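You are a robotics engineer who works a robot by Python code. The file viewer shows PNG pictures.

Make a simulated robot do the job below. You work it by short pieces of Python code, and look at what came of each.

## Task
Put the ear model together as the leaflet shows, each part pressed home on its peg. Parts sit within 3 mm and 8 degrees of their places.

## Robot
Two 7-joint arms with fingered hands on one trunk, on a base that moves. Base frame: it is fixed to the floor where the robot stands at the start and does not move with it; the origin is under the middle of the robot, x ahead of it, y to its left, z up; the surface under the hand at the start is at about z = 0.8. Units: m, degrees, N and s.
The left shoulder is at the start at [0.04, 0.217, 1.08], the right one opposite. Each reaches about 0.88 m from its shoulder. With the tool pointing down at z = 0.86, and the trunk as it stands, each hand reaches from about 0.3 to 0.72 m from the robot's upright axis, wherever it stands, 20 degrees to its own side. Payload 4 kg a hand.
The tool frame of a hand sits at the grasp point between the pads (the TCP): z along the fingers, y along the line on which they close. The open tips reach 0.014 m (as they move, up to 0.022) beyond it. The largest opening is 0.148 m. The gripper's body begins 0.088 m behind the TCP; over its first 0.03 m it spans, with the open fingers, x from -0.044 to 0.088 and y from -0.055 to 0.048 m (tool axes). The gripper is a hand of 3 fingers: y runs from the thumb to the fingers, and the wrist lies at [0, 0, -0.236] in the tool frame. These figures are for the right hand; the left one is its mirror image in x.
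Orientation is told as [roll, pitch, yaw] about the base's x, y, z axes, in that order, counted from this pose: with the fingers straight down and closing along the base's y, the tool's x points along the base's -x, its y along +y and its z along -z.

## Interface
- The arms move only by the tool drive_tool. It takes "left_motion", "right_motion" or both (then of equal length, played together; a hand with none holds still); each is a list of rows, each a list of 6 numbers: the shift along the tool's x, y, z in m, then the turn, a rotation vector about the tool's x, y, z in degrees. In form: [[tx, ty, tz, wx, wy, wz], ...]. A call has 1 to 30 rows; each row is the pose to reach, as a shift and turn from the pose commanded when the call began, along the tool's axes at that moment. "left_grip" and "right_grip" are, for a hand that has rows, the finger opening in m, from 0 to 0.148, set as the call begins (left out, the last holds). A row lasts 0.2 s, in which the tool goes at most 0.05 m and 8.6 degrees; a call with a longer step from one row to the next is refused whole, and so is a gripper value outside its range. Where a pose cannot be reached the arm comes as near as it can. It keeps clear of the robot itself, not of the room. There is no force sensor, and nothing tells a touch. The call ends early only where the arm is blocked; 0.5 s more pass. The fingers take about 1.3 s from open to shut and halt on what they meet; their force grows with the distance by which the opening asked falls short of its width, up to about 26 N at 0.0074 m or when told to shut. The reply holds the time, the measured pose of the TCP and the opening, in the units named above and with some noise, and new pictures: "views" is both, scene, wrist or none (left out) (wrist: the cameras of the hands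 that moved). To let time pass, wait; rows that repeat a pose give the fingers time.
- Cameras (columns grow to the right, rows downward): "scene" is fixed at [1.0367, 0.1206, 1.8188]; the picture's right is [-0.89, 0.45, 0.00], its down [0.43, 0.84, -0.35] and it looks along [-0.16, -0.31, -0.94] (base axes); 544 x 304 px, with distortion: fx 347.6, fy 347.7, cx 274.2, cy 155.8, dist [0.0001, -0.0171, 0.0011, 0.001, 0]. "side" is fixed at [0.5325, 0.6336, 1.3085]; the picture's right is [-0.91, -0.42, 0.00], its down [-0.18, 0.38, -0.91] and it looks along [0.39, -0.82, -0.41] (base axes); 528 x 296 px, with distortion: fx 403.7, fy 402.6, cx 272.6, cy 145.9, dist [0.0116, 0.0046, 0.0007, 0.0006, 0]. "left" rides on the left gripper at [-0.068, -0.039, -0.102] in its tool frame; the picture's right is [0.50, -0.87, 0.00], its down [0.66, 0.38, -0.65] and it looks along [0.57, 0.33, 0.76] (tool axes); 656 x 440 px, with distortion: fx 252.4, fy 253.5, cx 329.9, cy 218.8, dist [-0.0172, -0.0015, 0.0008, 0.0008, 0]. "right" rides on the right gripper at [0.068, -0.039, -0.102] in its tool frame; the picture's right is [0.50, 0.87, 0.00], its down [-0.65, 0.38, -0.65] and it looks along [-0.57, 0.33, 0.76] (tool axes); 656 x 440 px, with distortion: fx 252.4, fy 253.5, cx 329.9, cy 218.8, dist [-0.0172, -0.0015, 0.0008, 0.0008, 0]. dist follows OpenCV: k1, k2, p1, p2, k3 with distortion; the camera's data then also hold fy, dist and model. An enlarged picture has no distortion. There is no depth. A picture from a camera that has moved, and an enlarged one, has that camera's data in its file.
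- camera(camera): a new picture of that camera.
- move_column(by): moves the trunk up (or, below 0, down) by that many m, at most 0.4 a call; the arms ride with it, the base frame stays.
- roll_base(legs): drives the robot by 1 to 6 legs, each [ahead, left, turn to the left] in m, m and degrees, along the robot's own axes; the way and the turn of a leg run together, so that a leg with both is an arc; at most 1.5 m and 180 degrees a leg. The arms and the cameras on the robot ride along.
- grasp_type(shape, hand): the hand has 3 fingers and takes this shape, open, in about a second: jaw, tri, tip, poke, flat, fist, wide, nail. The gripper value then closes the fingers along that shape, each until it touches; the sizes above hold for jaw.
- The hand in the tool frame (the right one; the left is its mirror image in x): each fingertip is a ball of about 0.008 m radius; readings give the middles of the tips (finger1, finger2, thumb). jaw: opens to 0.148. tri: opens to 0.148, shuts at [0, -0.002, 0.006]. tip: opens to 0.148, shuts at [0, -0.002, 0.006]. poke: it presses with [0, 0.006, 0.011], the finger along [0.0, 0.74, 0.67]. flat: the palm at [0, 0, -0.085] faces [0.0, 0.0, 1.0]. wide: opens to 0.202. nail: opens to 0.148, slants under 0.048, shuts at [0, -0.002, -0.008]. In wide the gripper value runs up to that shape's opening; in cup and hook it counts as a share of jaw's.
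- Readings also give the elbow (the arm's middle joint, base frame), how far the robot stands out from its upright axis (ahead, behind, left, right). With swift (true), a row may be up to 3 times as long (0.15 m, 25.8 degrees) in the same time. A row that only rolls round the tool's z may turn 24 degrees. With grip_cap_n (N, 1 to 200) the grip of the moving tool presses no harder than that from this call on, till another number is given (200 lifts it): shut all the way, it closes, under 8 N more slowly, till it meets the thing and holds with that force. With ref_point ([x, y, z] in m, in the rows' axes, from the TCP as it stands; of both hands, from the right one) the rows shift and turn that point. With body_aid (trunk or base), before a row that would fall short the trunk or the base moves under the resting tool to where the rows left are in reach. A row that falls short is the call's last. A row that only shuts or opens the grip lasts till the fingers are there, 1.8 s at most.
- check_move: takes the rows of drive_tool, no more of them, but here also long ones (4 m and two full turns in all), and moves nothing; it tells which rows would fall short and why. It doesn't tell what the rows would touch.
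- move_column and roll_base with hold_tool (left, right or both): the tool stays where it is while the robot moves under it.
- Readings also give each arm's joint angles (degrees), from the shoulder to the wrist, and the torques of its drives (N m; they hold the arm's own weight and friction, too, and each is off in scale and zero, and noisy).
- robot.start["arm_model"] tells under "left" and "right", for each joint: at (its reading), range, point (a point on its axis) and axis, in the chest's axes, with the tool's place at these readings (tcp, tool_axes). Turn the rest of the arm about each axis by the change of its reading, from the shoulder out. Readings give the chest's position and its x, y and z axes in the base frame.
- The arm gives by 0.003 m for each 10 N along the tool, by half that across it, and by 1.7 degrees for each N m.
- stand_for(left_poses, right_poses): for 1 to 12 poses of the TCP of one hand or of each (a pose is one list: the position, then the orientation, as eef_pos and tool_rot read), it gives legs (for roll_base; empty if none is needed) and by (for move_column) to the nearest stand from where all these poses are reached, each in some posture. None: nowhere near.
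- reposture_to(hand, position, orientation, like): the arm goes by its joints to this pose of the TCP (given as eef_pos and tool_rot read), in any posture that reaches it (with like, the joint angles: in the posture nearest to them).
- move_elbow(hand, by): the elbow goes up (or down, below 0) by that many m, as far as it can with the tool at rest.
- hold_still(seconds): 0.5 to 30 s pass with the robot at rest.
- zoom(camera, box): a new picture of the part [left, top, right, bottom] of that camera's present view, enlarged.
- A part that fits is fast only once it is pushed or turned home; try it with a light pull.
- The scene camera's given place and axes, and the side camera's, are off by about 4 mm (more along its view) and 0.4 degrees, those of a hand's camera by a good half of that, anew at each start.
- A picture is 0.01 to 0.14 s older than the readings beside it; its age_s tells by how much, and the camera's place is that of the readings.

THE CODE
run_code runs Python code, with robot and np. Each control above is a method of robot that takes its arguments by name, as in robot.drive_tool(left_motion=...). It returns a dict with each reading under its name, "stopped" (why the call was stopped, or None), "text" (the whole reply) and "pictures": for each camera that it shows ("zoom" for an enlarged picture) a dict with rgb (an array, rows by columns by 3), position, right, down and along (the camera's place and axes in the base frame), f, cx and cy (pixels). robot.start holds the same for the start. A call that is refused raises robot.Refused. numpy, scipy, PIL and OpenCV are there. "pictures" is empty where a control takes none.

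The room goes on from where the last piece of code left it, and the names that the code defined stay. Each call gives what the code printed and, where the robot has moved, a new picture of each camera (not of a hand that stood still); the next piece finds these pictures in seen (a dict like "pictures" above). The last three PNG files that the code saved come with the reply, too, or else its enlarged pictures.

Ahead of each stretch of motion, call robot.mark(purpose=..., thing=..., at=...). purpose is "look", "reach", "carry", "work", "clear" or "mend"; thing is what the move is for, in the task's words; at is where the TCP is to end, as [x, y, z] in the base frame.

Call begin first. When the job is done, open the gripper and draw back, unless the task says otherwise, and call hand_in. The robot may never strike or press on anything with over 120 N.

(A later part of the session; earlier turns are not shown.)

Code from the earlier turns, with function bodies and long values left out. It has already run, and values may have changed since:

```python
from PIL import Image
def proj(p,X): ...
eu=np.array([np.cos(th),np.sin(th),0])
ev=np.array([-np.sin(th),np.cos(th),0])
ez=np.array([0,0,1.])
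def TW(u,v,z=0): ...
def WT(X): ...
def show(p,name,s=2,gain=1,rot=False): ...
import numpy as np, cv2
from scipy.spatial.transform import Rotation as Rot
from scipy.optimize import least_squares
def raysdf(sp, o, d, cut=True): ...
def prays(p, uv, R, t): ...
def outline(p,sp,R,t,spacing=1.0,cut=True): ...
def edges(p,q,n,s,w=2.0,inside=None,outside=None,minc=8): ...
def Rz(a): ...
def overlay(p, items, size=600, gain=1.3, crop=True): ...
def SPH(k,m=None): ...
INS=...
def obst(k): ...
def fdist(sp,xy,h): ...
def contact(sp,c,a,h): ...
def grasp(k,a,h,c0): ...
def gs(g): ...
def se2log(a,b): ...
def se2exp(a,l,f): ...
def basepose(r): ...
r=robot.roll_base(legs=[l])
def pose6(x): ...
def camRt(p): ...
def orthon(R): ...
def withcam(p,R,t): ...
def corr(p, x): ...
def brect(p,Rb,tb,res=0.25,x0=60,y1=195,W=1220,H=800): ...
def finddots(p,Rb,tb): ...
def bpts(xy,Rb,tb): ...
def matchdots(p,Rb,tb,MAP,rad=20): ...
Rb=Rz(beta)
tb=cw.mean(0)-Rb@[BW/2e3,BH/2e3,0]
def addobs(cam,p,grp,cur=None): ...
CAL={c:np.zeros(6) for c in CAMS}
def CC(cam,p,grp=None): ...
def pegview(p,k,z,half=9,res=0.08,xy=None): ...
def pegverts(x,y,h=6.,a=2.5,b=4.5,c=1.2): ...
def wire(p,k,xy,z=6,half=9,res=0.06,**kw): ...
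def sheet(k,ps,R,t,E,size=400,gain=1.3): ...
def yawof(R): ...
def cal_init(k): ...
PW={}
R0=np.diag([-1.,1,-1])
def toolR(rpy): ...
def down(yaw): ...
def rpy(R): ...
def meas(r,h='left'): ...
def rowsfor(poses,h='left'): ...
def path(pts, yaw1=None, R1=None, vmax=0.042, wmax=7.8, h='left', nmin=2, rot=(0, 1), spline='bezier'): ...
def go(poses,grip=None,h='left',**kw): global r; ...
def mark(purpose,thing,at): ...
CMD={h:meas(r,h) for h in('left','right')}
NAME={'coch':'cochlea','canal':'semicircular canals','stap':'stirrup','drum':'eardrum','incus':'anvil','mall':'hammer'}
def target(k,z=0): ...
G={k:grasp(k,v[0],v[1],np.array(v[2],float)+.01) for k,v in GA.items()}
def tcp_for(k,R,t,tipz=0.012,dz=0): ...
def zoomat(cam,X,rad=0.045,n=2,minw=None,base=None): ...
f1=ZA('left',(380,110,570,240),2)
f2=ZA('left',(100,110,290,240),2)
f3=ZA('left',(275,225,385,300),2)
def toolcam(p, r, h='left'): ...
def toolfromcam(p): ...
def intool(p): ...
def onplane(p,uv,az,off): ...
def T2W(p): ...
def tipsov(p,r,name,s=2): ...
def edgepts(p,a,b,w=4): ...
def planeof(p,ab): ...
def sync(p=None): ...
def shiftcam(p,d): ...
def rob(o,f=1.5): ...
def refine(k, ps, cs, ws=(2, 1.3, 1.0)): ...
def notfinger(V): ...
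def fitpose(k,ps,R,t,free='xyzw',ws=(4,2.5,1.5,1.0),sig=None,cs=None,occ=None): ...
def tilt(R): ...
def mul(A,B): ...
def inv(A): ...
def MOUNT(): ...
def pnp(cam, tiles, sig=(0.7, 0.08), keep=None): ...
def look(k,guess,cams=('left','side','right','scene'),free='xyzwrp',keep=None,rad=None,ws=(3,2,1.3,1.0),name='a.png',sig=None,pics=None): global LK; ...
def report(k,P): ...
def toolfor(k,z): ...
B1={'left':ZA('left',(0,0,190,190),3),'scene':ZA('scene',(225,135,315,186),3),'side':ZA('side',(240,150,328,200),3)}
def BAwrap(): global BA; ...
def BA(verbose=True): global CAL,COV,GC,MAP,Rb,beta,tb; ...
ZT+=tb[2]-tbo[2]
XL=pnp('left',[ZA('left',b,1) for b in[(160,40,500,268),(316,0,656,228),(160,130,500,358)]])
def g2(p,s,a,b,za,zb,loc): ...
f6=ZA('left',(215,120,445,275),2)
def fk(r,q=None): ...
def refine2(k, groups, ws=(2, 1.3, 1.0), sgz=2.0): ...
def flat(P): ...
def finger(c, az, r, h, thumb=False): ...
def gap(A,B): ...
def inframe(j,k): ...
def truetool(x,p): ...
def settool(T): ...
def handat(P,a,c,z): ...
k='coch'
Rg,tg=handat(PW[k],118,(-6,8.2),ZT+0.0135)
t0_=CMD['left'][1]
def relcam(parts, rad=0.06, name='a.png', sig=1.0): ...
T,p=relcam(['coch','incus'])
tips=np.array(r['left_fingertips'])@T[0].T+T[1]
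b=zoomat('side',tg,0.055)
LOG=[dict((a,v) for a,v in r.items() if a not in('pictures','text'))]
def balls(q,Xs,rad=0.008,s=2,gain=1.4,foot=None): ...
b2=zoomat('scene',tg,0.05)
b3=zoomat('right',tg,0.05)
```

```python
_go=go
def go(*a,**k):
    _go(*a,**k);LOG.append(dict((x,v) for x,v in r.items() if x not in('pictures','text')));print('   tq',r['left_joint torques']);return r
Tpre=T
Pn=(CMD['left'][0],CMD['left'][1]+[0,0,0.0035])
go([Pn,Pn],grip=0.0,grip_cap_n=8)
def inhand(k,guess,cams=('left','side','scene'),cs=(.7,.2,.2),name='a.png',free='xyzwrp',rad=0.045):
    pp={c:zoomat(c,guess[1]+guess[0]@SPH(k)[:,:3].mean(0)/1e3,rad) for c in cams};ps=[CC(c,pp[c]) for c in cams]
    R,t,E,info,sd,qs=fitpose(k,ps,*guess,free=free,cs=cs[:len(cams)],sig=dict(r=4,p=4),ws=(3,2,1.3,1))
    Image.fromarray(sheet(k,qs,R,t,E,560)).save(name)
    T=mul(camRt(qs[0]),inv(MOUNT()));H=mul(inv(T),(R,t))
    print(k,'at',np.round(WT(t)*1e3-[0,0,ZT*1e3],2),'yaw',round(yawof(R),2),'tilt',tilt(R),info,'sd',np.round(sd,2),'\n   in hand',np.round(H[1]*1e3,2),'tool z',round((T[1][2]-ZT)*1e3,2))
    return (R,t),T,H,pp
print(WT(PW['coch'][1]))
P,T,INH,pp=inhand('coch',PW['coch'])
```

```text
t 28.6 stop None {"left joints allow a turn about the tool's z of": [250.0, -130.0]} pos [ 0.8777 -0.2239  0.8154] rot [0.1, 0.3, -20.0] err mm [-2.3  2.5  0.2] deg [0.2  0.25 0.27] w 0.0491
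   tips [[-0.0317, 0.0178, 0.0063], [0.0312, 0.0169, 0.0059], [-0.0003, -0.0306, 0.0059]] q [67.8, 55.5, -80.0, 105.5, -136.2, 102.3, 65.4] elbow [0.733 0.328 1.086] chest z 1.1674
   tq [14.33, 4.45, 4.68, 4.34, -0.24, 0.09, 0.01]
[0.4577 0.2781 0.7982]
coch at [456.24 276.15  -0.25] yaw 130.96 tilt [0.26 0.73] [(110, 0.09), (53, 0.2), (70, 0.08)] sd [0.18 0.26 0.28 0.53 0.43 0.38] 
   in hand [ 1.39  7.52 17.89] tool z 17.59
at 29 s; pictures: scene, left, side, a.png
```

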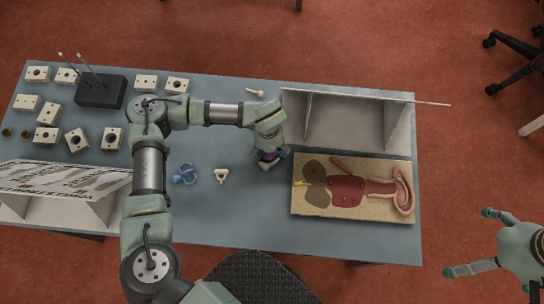

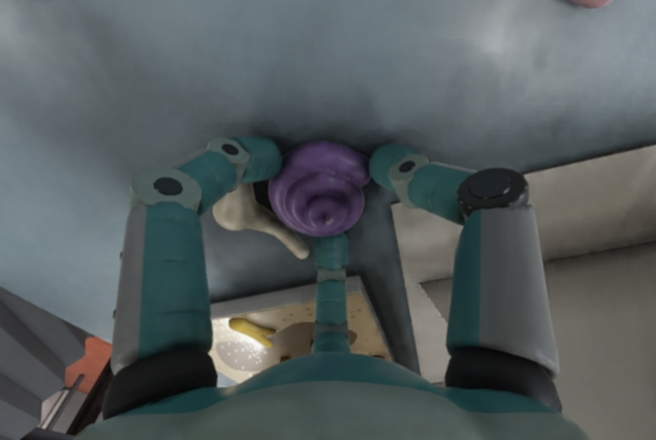

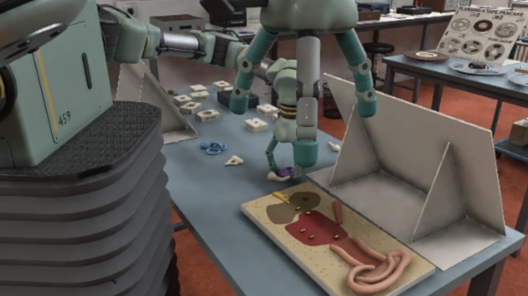

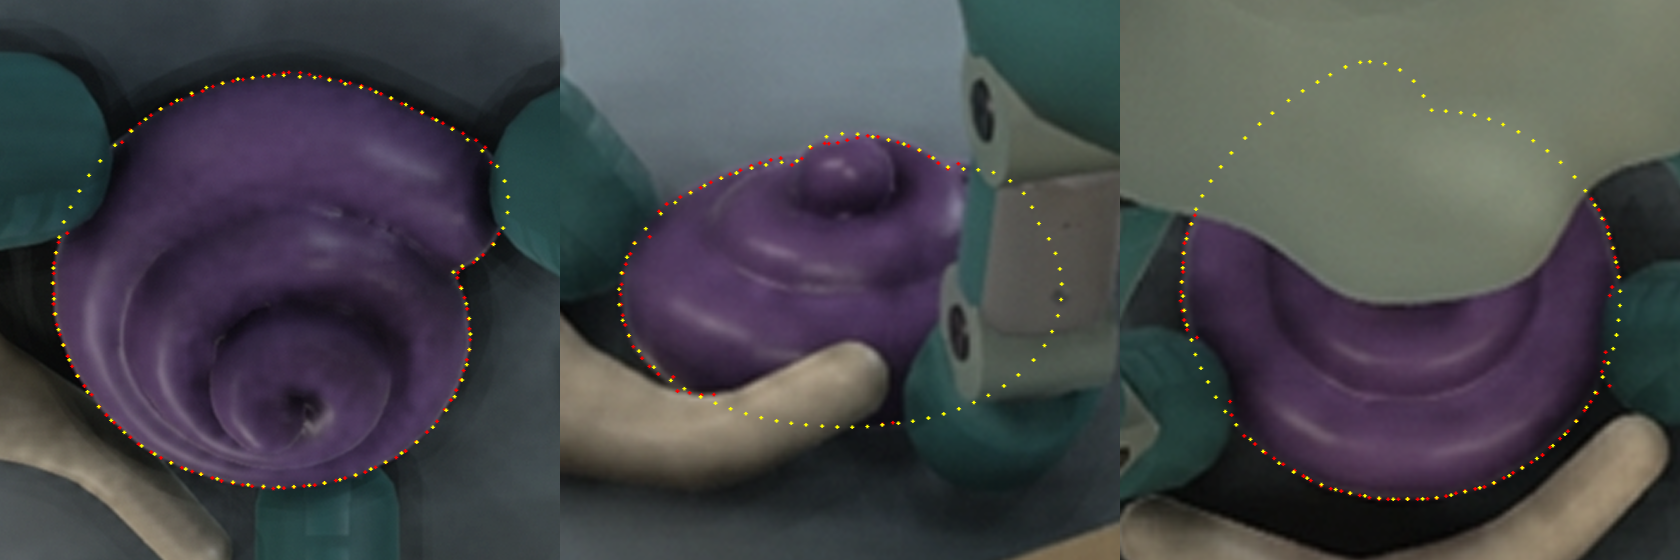

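```python
settool(T);H0=INH
Pd=(Rz(100.),TW(0.527,0.262,ZT+0.002));Rg,tg=down(yawof(T[0]@R0)-31),mul(Pd,inv(INH))[1]
mark('mend',NAME['coch'],tg)
t0_=CMD['left'][1]
go(path([t0_+[0,0,.012]-0.012*ev,t0_+[0,0,.010]-0.02*ev+0.03*eu,tg+[0,0,.006],tg],R1=Rg,vmax=0.02,rot=(0.2,1)))
P,T,INH,pp=inhand('coch',mul(toolfromcam(robot.camera(camera='left')['pictures']['left']),INH))
D=mul(INH,inv(H0));print('slip',(INH[1]-H0[1])*1e3,np.degrees(Rot.from_matrix(D[0]).as_rotvec()),(T[1]-tg)*1e3)
```

```text
cmd<- [-1.35  1.45  0.59] [0.36 0.25 0.2 ]
t 30.7 stop None {"left joints allow a turn about the tool's z of": [210.0, -170.0]} pos [ 0.9253 -0.2734  0.8187] rot [-0.2, 0.0, -51.0] err mm [-1.3 -0.2  0.6] deg [-0.13  0.16  0.07] w 0.0486
   tips [[-0.0313, 0.0167, 0.0064], [0.0294, 0.016, 0.0056], [0.0, -0.0293, 0.0052]] q [70.1, 65.1, -84.4, 107.3, -131.4, 96.5, 30.2] elbow [0.789 0.343 1.109] chest z 1.1672
   tq [12.73, 4.98, 4.8, 3.95, -0.15, 0.13, -0.04]
coch at [527.84 261.26   2.98] yaw 100.18 tilt [-0.83  0.23] [(104, 0.13), (63, 0.17), (42, 0.1)] sd [0.19 0.29 0.29 0.46 0.35 0.37] 
   in hand [ 1.23  7.72 17.66] tool z 20.65
slip [-0.1633  0.1992 -0.229 ] [ 0.3421 -0.7916 -0.2416] [ 0.1896 -1.0758  0.7886]
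at 31 s; pictures: scene, left, side, a.png
```

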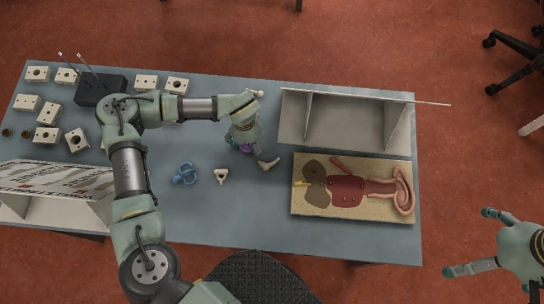

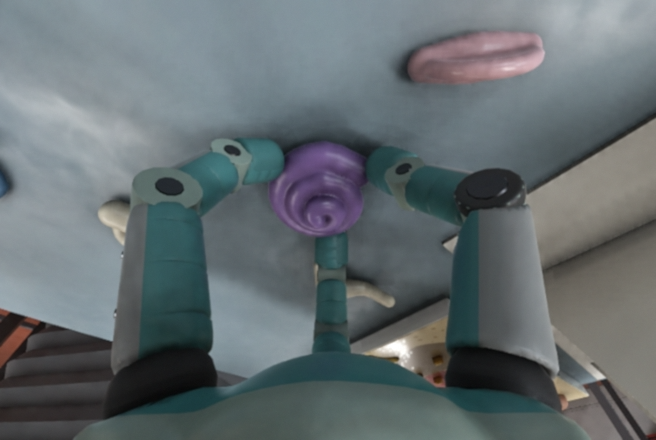

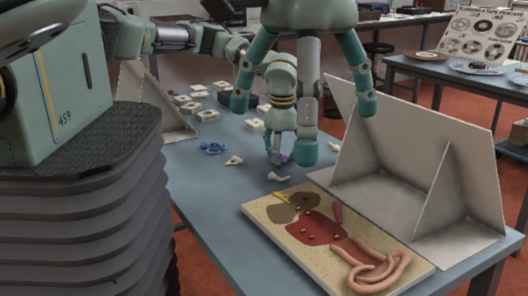

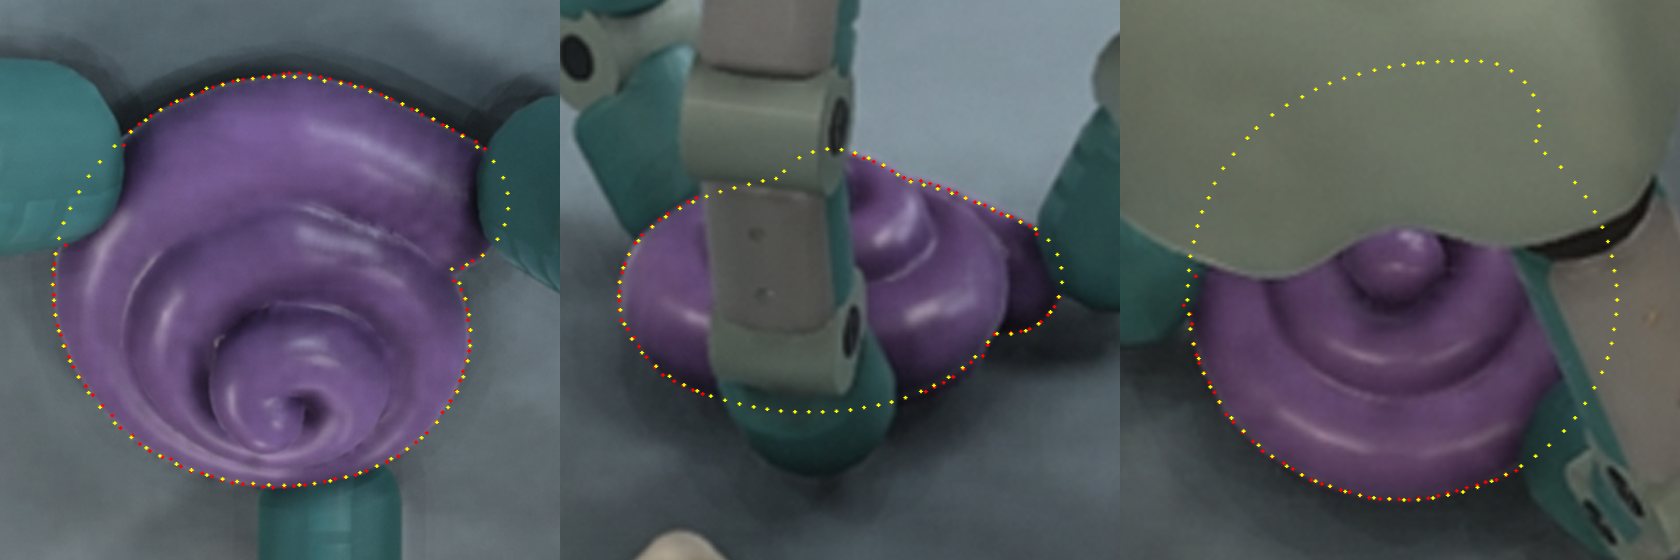

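```python
INS['tip']=lambda V:((V[...,1]-V[...,0])>0.3*V.mean(-1))&(V[...,1]>0.85*V[...,2])
def leanof(r,thumb): return np.radians(np.interp(r,[8,30,42.5,82],[30,21,15,-12]) if thumb else np.interp(r,[8,30,42.5,82],[42,36,34,-12]))
def tipsph(tips,x,which=(0,1,2),up=(0,4,8,12)):
    rho,s,p,L,dl,dt,rho2=x;out=[]
    for i in which:
        Tt=np.array(tips[i])*1e3;rr=np.hypot(*Tt[:2]);d=np.r_[Tt[:2]/rr,0];tn=np.array([-d[1],d[0],0]);le=leanof(rr,i==2)+np.radians(dt if i==2 else dl)
        ax=np.sin(le)*d-np.cos(le)*ez;do=np.cos(le)*d+np.sin(le)*ez
        for u in up:
            for sg in(-1,0,1): out.append((*(Tt+p*do+(L+u)*ax+sg*s*tn),rho+(rho2 if u else 0)))
    return np.array(out)
w45=[[-0.0264,0.015,0.0059],[0.0262,0.0149,0.0057],[-0.0006,-0.0318,0.0066]];w69=LOG[0]['left_fingertips'];w69a=[[-0.0372,0.0209,0.006],[0.0368,0.0211,0.0057],[-0.0001,-0.0423,0.0061]]
I3=(np.eye(3),np.zeros(3))
views=[(intool(f6),I3,w45),(intool(f1),I3,w69a),(intool(f2),I3,w69a),(intool(f3),I3,w69a),(CC('side',b),Tpre,w69),(CC('scene',b2),Tpre,w69)]
x=np.array([9,1.2,3,0,0,0,0.]);xp=x.copy()
for w in(3,2,1.2,1):
    E=[]
    for p,Pz,tp in views:
        q,nn,s=outline(p,tipsph(tp,x),*Pz,0.8,cut=False)
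        keep=raysdf(tipsph(tp,x,up=(0,4,8)),*prays(p,q,*Pz),cut=False)<0.15 if len(q) else []
        keep=keep&(raysdf(tipsph(tp,x,up=(16,22,28,34)),*prays(p,q,*Pz),cut=False)>1)
        E.append(edges(p,q[keep],nn[keep],s,w,INS['tip']))
    x=least_squares(lambda x:np.r_[np.concatenate([rob(raysdf(tipsph(tp,x),*prays(p,e,*Pz),cut=False)/0.3,max(w,1)) for (p,Pz,tp),e in zip(views,E) if len(e)]),(x-xp)/[3,3,3,3,6,6,1]],x).x
print(x,[len(e) for e in E]);XT=x
ims=[overlay(p,[(e,(255,0,0)),(outline(p,tipsph(tp,x),*Pz,1.2,cut=False)[0],(255,255,0))],580) for (p,Pz,tp),e in zip(views,E)]
Image.fromarray(np.vstack([np.hstack(ims[:3]),np.hstack(ims[3:])])).save('a.png')
ts=tipsph(w69,x);print('lowest point over table when standing',min(((Tpre[0]@s[:3]/1e3+Tpre[1])[2]-ZT)*1e3-s[3] for s in ts))
s_=SPH('coch');s_=np.c_[s_[:,:3]@INH[0].T+INH[1]*1e3,s_[:,3]]
print('gaps now',[round(gap(tipsph(r['left_fingertips'],x,(i,)),s_),2) for i in range(3)])
for i in range(3): print(np.round(tipsph(r['left_fingertips'],x,(i,))[1],1))
```

```text
[10.0061 -0.2359  2.7908  0.7505 -6.5038  1.8516  0.0443] [144, 60, 65, 59, 76, 94]
lowest point over table when standing 1.0161924477518607
gaps now [-2.24, -3.61, -1.18]
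[-33.8  18.    7.1  10. ]
[31.9 17.3  6.3 10. ]
[  0.  -32.2   5.6  10. ]
at 31 s; pictures: a.png
```

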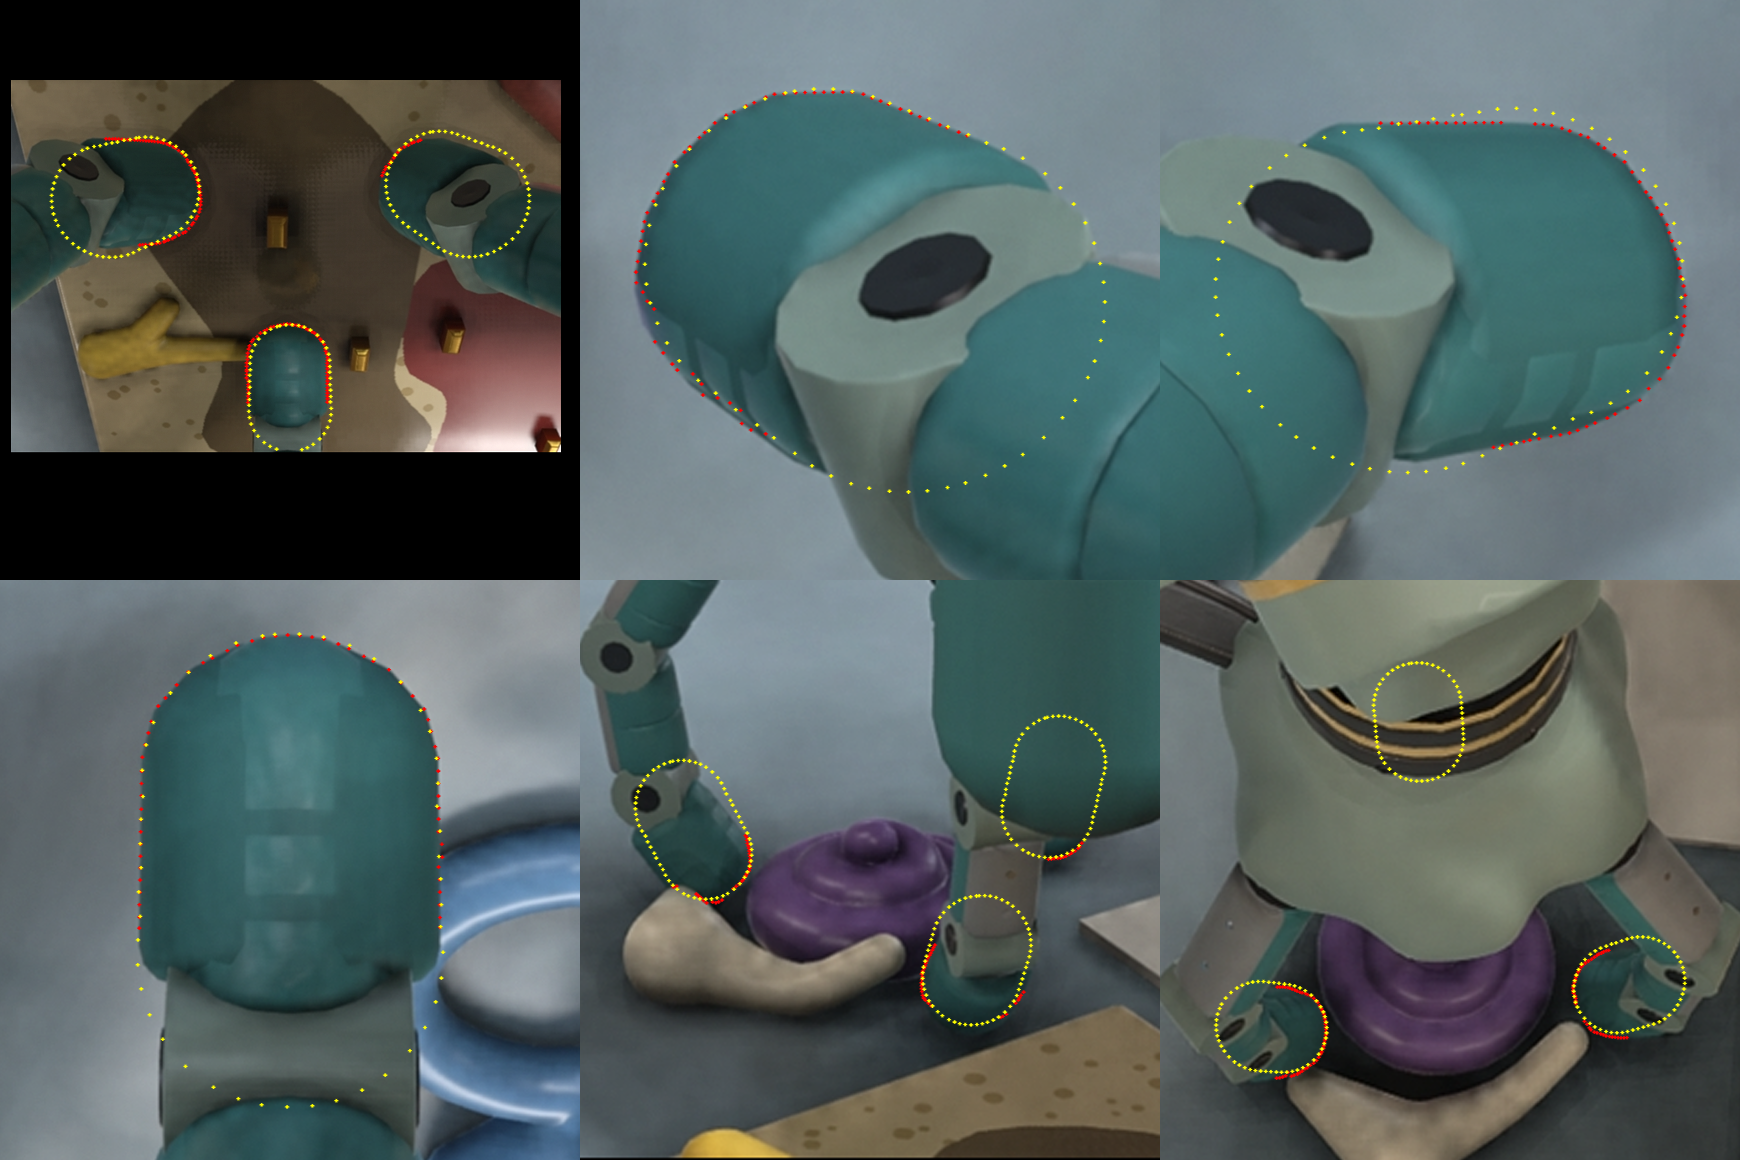

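```python
def fing(c,az,rc,h,thumb=False):
    le=leanof(rc-2.9,thumb)+np.radians(2 if thumb else -6.5);d=np.array([np.cos(np.radians(az)),np.sin(np.radians(az)),0]);Tt=np.r_[c,h]+rc*d
    D=Tt+22*(np.sin(le)*d+np.cos(le)*ez);Pp=np.r_[c,h+53]+(45+0.35*min(rc,50))*d
    return np.array([(*(Tt+(D-Tt)*f),10) for f in np.linspace(0,1,9)]+[(*(D+(Pp-D)*f),9.5) for f in np.linspace(.2,1,5)])
RF=8.4
def plan(k,a,h=11.3,c0=(0,0),op=2.5,c=None):
    # a: azimuth of the thumb; fingers close radially; clearances on the board when held and when let go
    sp=SPH(k)
    if c is None:
        def f(c):
            r_=[contact(sp,c,a+120*i,h)[0] for i in range(3)];return [r_[0]-r_[1],r_[1]-r_[2],r_[2]-r_[0]]
        s=least_squares(f,np.array(c0,float)+.01,max_nfev=40)
        if s.cost>0.02: return None
        c=s.x
    c=np.array(c,float);Cn=[contact(sp,c,a+120*i,h) for i in range(3)];ob=obst(k);rr=[x[0] for x in Cn]
    return dict(k=k,a=a,h=h,c=c,r=rr,lat=[round(float(np.degrees(np.arctan2(x[3][0]*x[2][1]-x[3][1]*x[2][0],x[2][:2]@x[3])))) for x in Cn],el=[round(float(np.degrees(np.arcsin(x[2][2])))) for x in Cn],
      cl=[round(gap(fing(c,a+120*i,rr[i],h,i==0),ob),1) for i in range(3)],cl2=[round(gap(fing(c,a+120*i,max(rr)+op,h,i==0),ob),1) for i in range(3)])
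def gs(g): return f"{g['k']} a={g['a']} h={g['h']} c={np.round(g['c'],1)} r={np.round(g['r'],1)} lat={g['lat']} el={g['el']} cl={g['cl']} cl2={g['cl2']}"
for a in (80,85,90,94,98): print(gs(plan('coch',a)))
k='coch';G[k]=plan(k,90)
Pn=flat(P);Rg,tg=handat(Pn,90,G[k]['c'],ZT+0.0178)
PW[k]=Pn;print([round(gap(fing(G[k]['c'],a+120*i,46,11.3,i==0),np.vstack([inframe(j,k) for j in('incus','drum','stap')])),1) for a in(118,104,90) for i in range(3)])
```

```text
coch a=80 h=11.3 c=[-1.9 -2.5] r=[35. 35. 35.] lat=[3, 11, -2] el=[2, 17, 11] cl=[1.1, 13.9, 40.6] cl2=[-0.8, 12.2, 42.0]
coch a=85 h=11.3 c=[-1.6 -2.7] r=[34.9 34.9 34.9] lat=[8, 10, -3] el=[2, 17, 11] cl=[2.2, 12.4, 38.1] cl2=[0.5, 10.5, 39.3]
coch a=90 h=11.3 c=[-1.3 -2.8] r=[34.8 34.8 34.8] lat=[7, 8, -3] el=[1, 17, 11] cl=[3.9, 11.6, 35.5] cl2=[2.3, 9.5, 36.6]
coch a=94 h=11.3 c=[-1.1 -2.9] r=[34.6 34.6 34.6] lat=[5, 5, -5] el=[0, 17, 10] cl=[5.4, 11.4, 33.3] cl2=[4.1, 9.3, 34.4]
coch a=98 h=11.3 c=[-0.9 -2.5] r=[34.7 34.7 34.7] lat=[-46, 9, -5] el=[19, 17, 10] cl=[6.9, 11.6, 30.8] cl2=[5.9, 9.5, 31.8]
[24.3, 62.3, 6.4, 34.0, 69.5, 11.3, 44.9, 59.0, 20.7]
at 31 s; pictures: none, as the robot has not moved
```

```python
settool(T)
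mark('mend',NAME[k],tg)
go([(CMD['left'][0],CMD['left'][1]-[0,0,0.0028])])
go([CMD['left']]+path([tg+[0,0,.004],tg],R1=Rg,nmin=4),grip=0.075)
P,T,H,pp=inhand('coch',PW[k],free='xyw');PW[k]=flat(P)
Rg,tg=handat(PW[k],90,G[k]['c'],ZT+0.0178);print((T[1]-tg)*1e3,rpy(T[0])-rpy(Rg))
```

```text
cmd<- [ 0.19 -1.08  0.79] [-0.17  0.   -0.02]
t 31.2 stop None {"left joints allow a turn about the tool's z of": [210.0, -170.0]} pos [ 0.9269 -0.274   0.8165] rot [-0.2, -0.1, -51.0] err mm [0.1 0.3 0.4] deg [-0.04  0.09  0.09] w 0.0486
   tips [[-0.0313, 0.0167, 0.0064], [0.0294, 0.016, 0.0056], [0.0, -0.0293, 0.0052]] q [69.7, 65.0, -84.4, 107.1, -131.5, 96.1, 30.4] elbow [0.79  0.344 1.11 ] chest z 1.1672
   tq [12.75, 4.08, 4.93, 3.84, -0.22, 0.1, 0.05]
t 33.9 stop None {"left joints allow a turn about the tool's z of": [180.0, -190.0]} pos [ 0.9342 -0.2692  0.8152] rot [0.1, 0.0, -79.9] err mm [-0.8  0.1 -0.8] deg [ 0.02 -0.1  -0.08] w 0.0749
   tips [[-0.0387, 0.0227, 0.0064], [0.0387, 0.0226, 0.006], [-0.0001, -0.0456, 0.0063]] q [72.1, 66.0, -88.2, 108.9, -130.1, 94.0, 3.6] elbow [0.793 0.345 1.116] chest z 1.1672
   tq [13.21, 3.77, 4.54, 3.87, -0.04, 0.16, -0.04]
coch at [528.12 260.82   0.  ] yaw 99.2 tilt [0. 0.] [(123, 0.12), (85, 0.32), (51, 0.1)] sd [0.16 0.21 0.35] 
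   in hand [ 0.6  -2.25 17.48] tool z 17.48
[-0.6635  0.6373 -0.323 ] [0.0336 0.0123 0.8155]
at 34 s; pictures: scene, left, side, a.png
```

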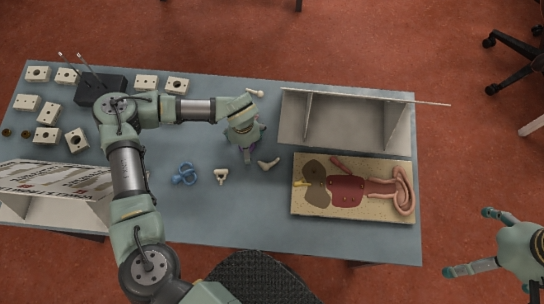

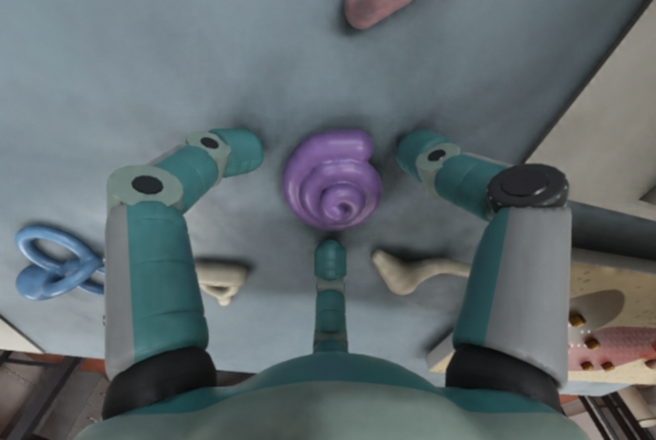

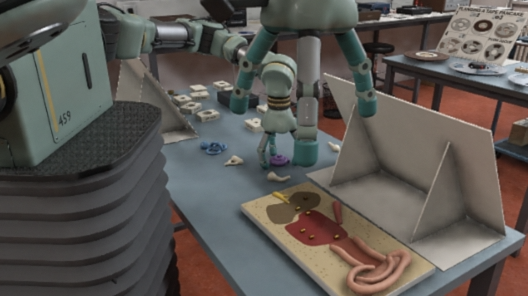

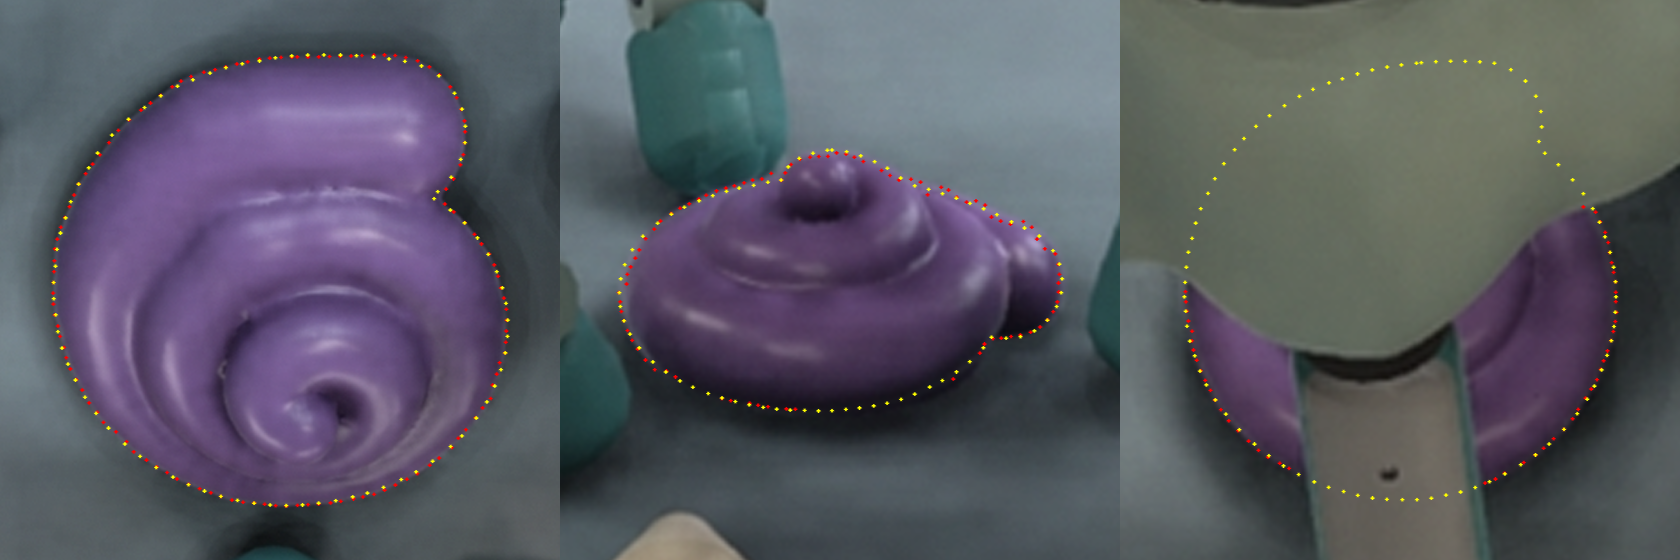

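```python
mark('reach',NAME[k],CMD['left'][1])
go([CMD['left']],grip=0.0,grip_cap_n=8)
P,T,INH,pp=inhand('coch',PW[k],name='b.png');settool(T);H0=INH
assert abs(INH[1][2]-0.0177)<0.0015 and np.abs(tilt(P[0])).max()<2.5
def toolfor(k,z,level=True):
    R,t=mul(target(k,z),inv(INH))
    return R,t
Rg,tg=toolfor(k,12);print(rpy(Rg),WT(tg))
mark('carry',NAME[k],toolfor(k,0)[1])
t0_=CMD['left'][1]
go(path([t0_+[0,0,0.075],TW(0.50,0.35,0.872),TW(0.35,0.35,0.875),tg+[0,0,0.03],tg],R1=Rg,rot=(0.08,0.97)))
def camnow(): return toolfromcam(robot.camera(camera='left')['pictures']['left'])
P,Cm=look(k,mul(camnow(),INH),keep='c2');T=mul(Cm,inv(MOUNT()));INH=mul(inv(T),P);print('in hand',INH[1]*1e3,'slip',(INH[1]-H0[1])*1e3)
```

```text
t 35.7 stop None {"left joints allow a turn about the tool's z of": [180.0, -190.0]} pos [ 0.9342 -0.2692  0.815 ] rot [0.1, 0.1, -79.9] err mm [-0.8  0.1 -1. ] deg [ 0.12 -0.08 -0.08] w 0.047
   tips [[-0.0258, 0.0143, 0.0064], [0.0268, 0.0144, 0.005], [-0.0004, -0.0313, 0.0049]] q [72.1, 65.9, -88.2, 108.9, -130.1, 94.0, 3.6] elbow [0.793 0.345 1.116] chest z 1.1672
   tq [12.34, 4.18, 4.97, 4.16, -0.11, 0.14, -0.01]
coch at [526.88 262.64   0.09] yaw 97.71 tilt [ 0.26 -0.62] [(107, 0.14), (46, 0.26), (54, 0.1)] sd [0.18 0.28 0.28 0.5  0.37 0.43] 
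   in hand [ 2.77 -1.99 17.46] tool z 17.55
   cmd<- [-0.63  0.08 -0.25] [ 0.04 -0.06 -0.17]
[ -0.6024  -0.1241 150.9908] [0.3138 0.3248 0.8488]
t 41.2 stop None {"left joints allow a turn about the tool's z of": [70.0, -300.0]} pos [ 0.7861 -0.0991  0.8487] rot [-0.6, 0.0, 151.4] err mm [-0.1  0.3 -0.1] deg [-0.06 -0.11  0.41] w 0.047
   tips [[-0.0258, 0.0143, 0.0064], [0.0268, 0.0144, 0.005], [-0.0005, -0.03, 0.0052]] q [88.5, 33.7, -102.8, 99.2, -120.3, 91.2, -102.1] elbow [0.585 0.307 1.152] chest z 1.1672
   tq [19.44, 1.18, 5.16, 3.47, -0.05, 0.31, 0.05]
   pnp left [11, 15, 7] [ 0.63  0.41 -0.9   0.06  0.04 -0.04] rms 0.46
   pnp side [96] [-0.01  0.02  0.    0.   -0.   -0.  ] rms 0.23
   pnp right [70] [-0.71  0.3   0.3  -0.01  0.02 -0.05] rms 0.24
   pnp scene [92] [ 0.04  0.17 -0.01  0.   -0.   -0.  ] rms 0.3
coch off target (board mm) [-0.28  0.43 11.74] yaw -0.36 tilt [ 0.54 -0.23]
    [(105, 0.13), (78, 0.22), (69, 0.13), (39, 0.08)] sd [0.1  0.15 0.15 0.37 0.22 0.33]
in hand [ 2.6197 -1.8584 17.6675] slip [-0.1455  0.133   0.2098]
at 41 s; pictures: scene, left, side, b.png, a.png
```

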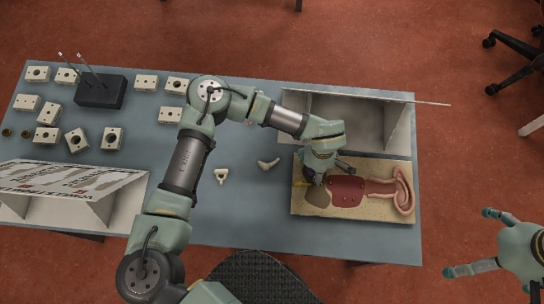

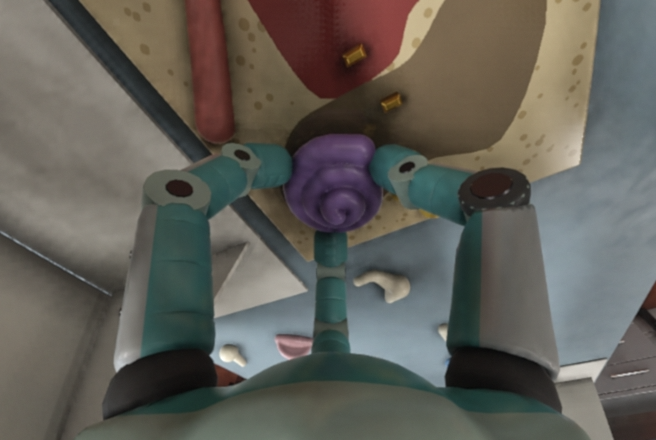

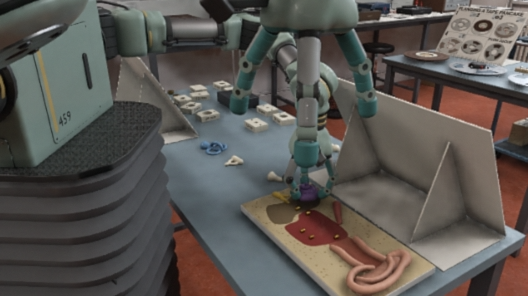

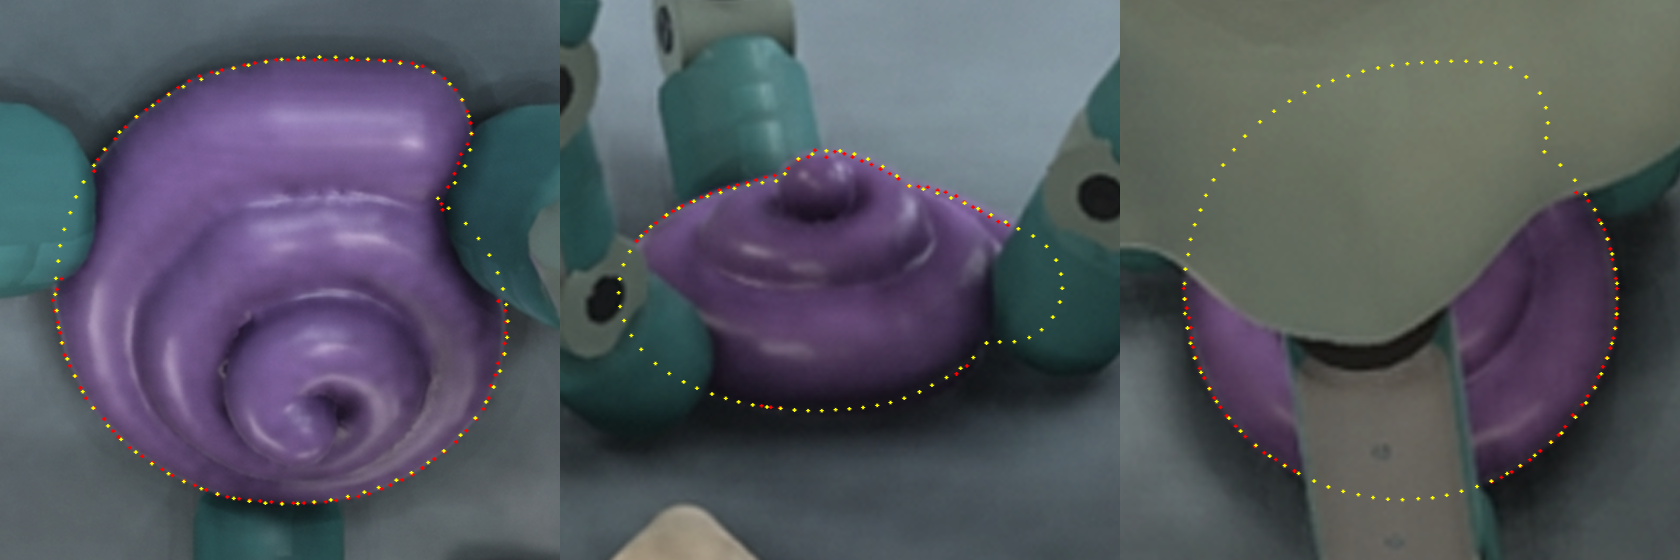

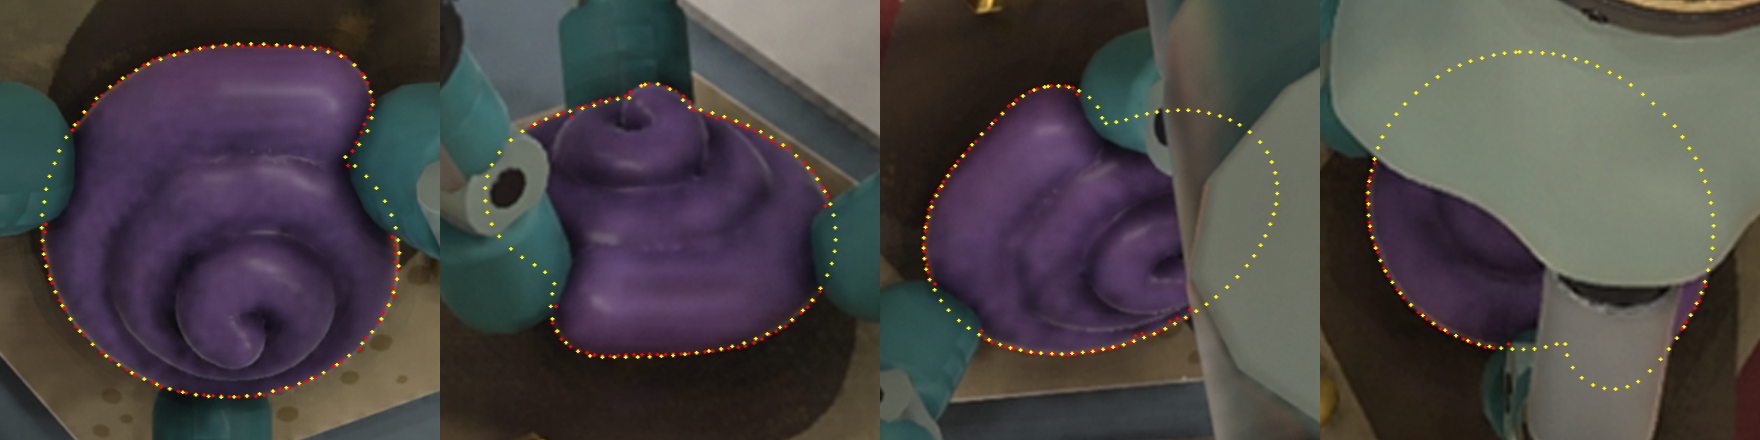

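```python
settool(T)
def aim(k,z,off=(0,0),P=None,keeptilt=False):
    Rt,tt=target(k,z);tt=tt+Rb@np.r_[off,0]/1e3
    return mul((Rt,tt),inv(INH))
def lower(k,zs,**kw): return [aim(k,z,**kw) for z in zs]
mark('work',NAME[k],aim(k,0)[1])
go(lower(k,[9,6.5,4.5,2.8,1.3,0]))
def check(k,z,**kw):
    global P,T,INH
    P,Cm=look(k,target(k,z),**kw);T=mul(Cm,inv(MOUNT()));H=mul(inv(T),P)
    print('   in hand',np.round(H[1]*1e3,2),'change',np.round((H[1]-INH[1])*1e3,2),'tool-cmd (board)',np.round((T[1]-CMD['left'][1])@Rb*1e3,2),'tool z',round((T[1]-tb)@Rb[:,2]*1e3,2));return H
H=check(k,1.5,keep='c3',ws=(4,2.5,1.5,1))
```

```text
cmd<- [ 0.15  0.58 -0.05] [-0.11 -0.11  0.27]
t 42.8 stop None {"left joints allow a turn about the tool's z of": [80.0, -300.0]} pos [ 0.7863 -0.0998  0.8372] rot [-0.1, -0.1, 151.4] err mm [-0.2 -0.6  0.2] deg [-0.01 -0.15 -0.22] w 0.0464
   tips [[-0.0258, 0.0143, 0.0064], [0.027, 0.0156, 0.0054], [-0.0005, -0.03, 0.0052]] q [87.4, 33.4, -103.4, 99.1, -121.5, 90.1, -101.2] elbow [0.589 0.305 1.145] chest z 1.1672
   tq [17.88, -0.03, 4.82, 3.47, 0.08, 0.18, 0.02]
   pnp left [11, 11, 11] [ 0.3   0.17 -0.74 -0.02  0.14 -0.03] rms 0.47
   pnp side [97] [ 0.02 -0.04 -0.07  0.   -0.01  0.  ] rms 0.25
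   pnp right [71] [-0.69  0.29  0.24 -0.01  0.02 -0.05] rms 0.23
   pnp scene [93] [ 0.03  0.15  0.    0.   -0.   -0.  ] rms 0.3
coch off target (board mm) [-0.08  0.2   0.33] yaw -0.41 tilt [ 0.57 -0.46]
    [(100, 0.12), (57, 0.13), (58, 0.05), (34, 0.08)] sd [0.1  0.15 0.16 0.41 0.25 0.35]
   in hand [ 2.56 -1.63 17.38] change [-0.06  0.23 -0.29] tool-cmd (board) [-0.14  0.42  0.02] tool z 17.7
at 43 s; pictures: scene, left, side, a.png
```

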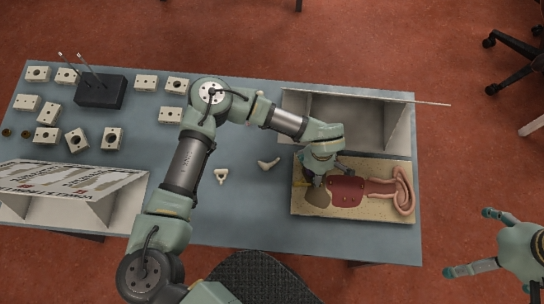

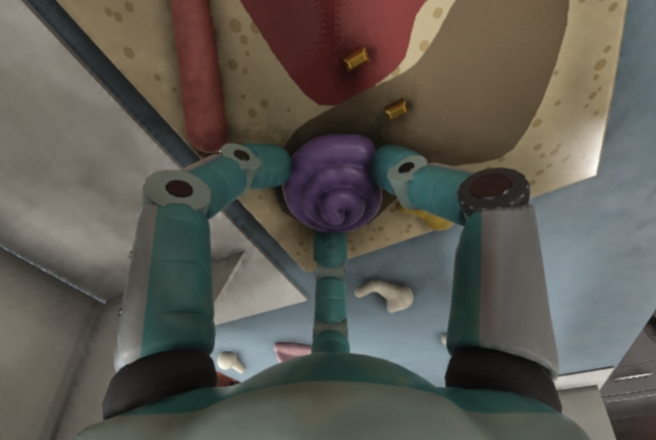

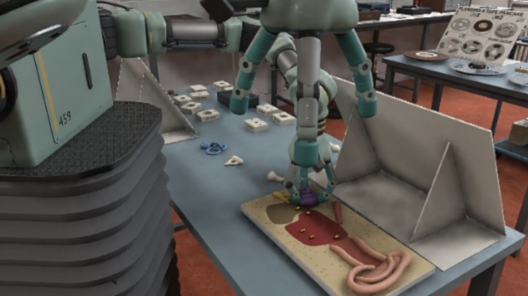

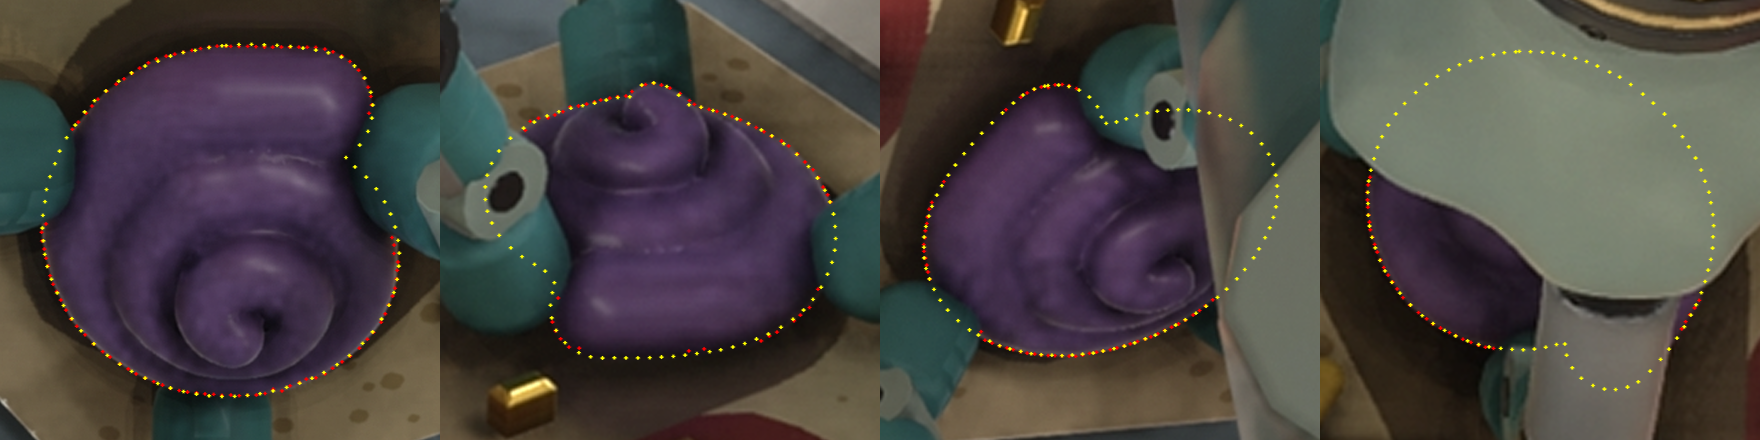

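```python
base=CMD['left']
def up(P,d): return P[0],P[1]+[0,0,d/1e3]
go([up(base,-1.5),up(base,-1.5),up(base,0.5),up(base,2.2)])
H=check(k,1,ws=(3,2,1.3,1))
```

```text
t 44.0 stop None {"left joints allow a turn about the tool's z of": [80.0, -300.0]} pos [ 0.7856 -0.0991  0.8378] rot [-0.1, -0.3, 151.9] err mm [-0.9  0.1 -1.4] deg [0.09 0.03 0.28] w 0.0467
   tips [[-0.0262, 0.0163, 0.0061], [0.027, 0.0156, 0.0054], [-0.0005, -0.03, 0.0052]] q [87.4, 33.6, -103.1, 99.4, -121.5, 90.1, -100.6] elbow [0.589 0.304 1.146] chest z 1.1672
   tq [18.83, 0.45, 6.04, 4.15, -0.03, -0.11, 0.03]
   pnp left [11, 10, 9] [-0.59 -1.05 -0.77  0.02 -0.   -0.03] rms 0.73
   pnp side [96] [ 0.04 -0.02 -0.03  0.   -0.01 -0.  ] rms 0.2
   pnp right [70] [-0.84  0.23  0.32 -0.01  0.03 -0.05] rms 0.25
   pnp scene [96] [ 0.02  0.15 -0.01  0.   -0.   -0.01] rms 0.3
coch off target (board mm) [-0.26  0.16  1.93] yaw 0.21 tilt [ 0.58 -0.41]
    [(103, 0.13), (62, 0.21), (65, 0.07), (36, 0.08)] sd [0.1  0.15 0.16 0.38 0.25 0.35]
   in hand [ 2.74 -1.49 17.63] change [ 0.12  0.37 -0.04] tool-cmd (board) [-0.41  0.49 -0.31] tool z 19.57
at 44 s; pictures: scene, side, a.png
```

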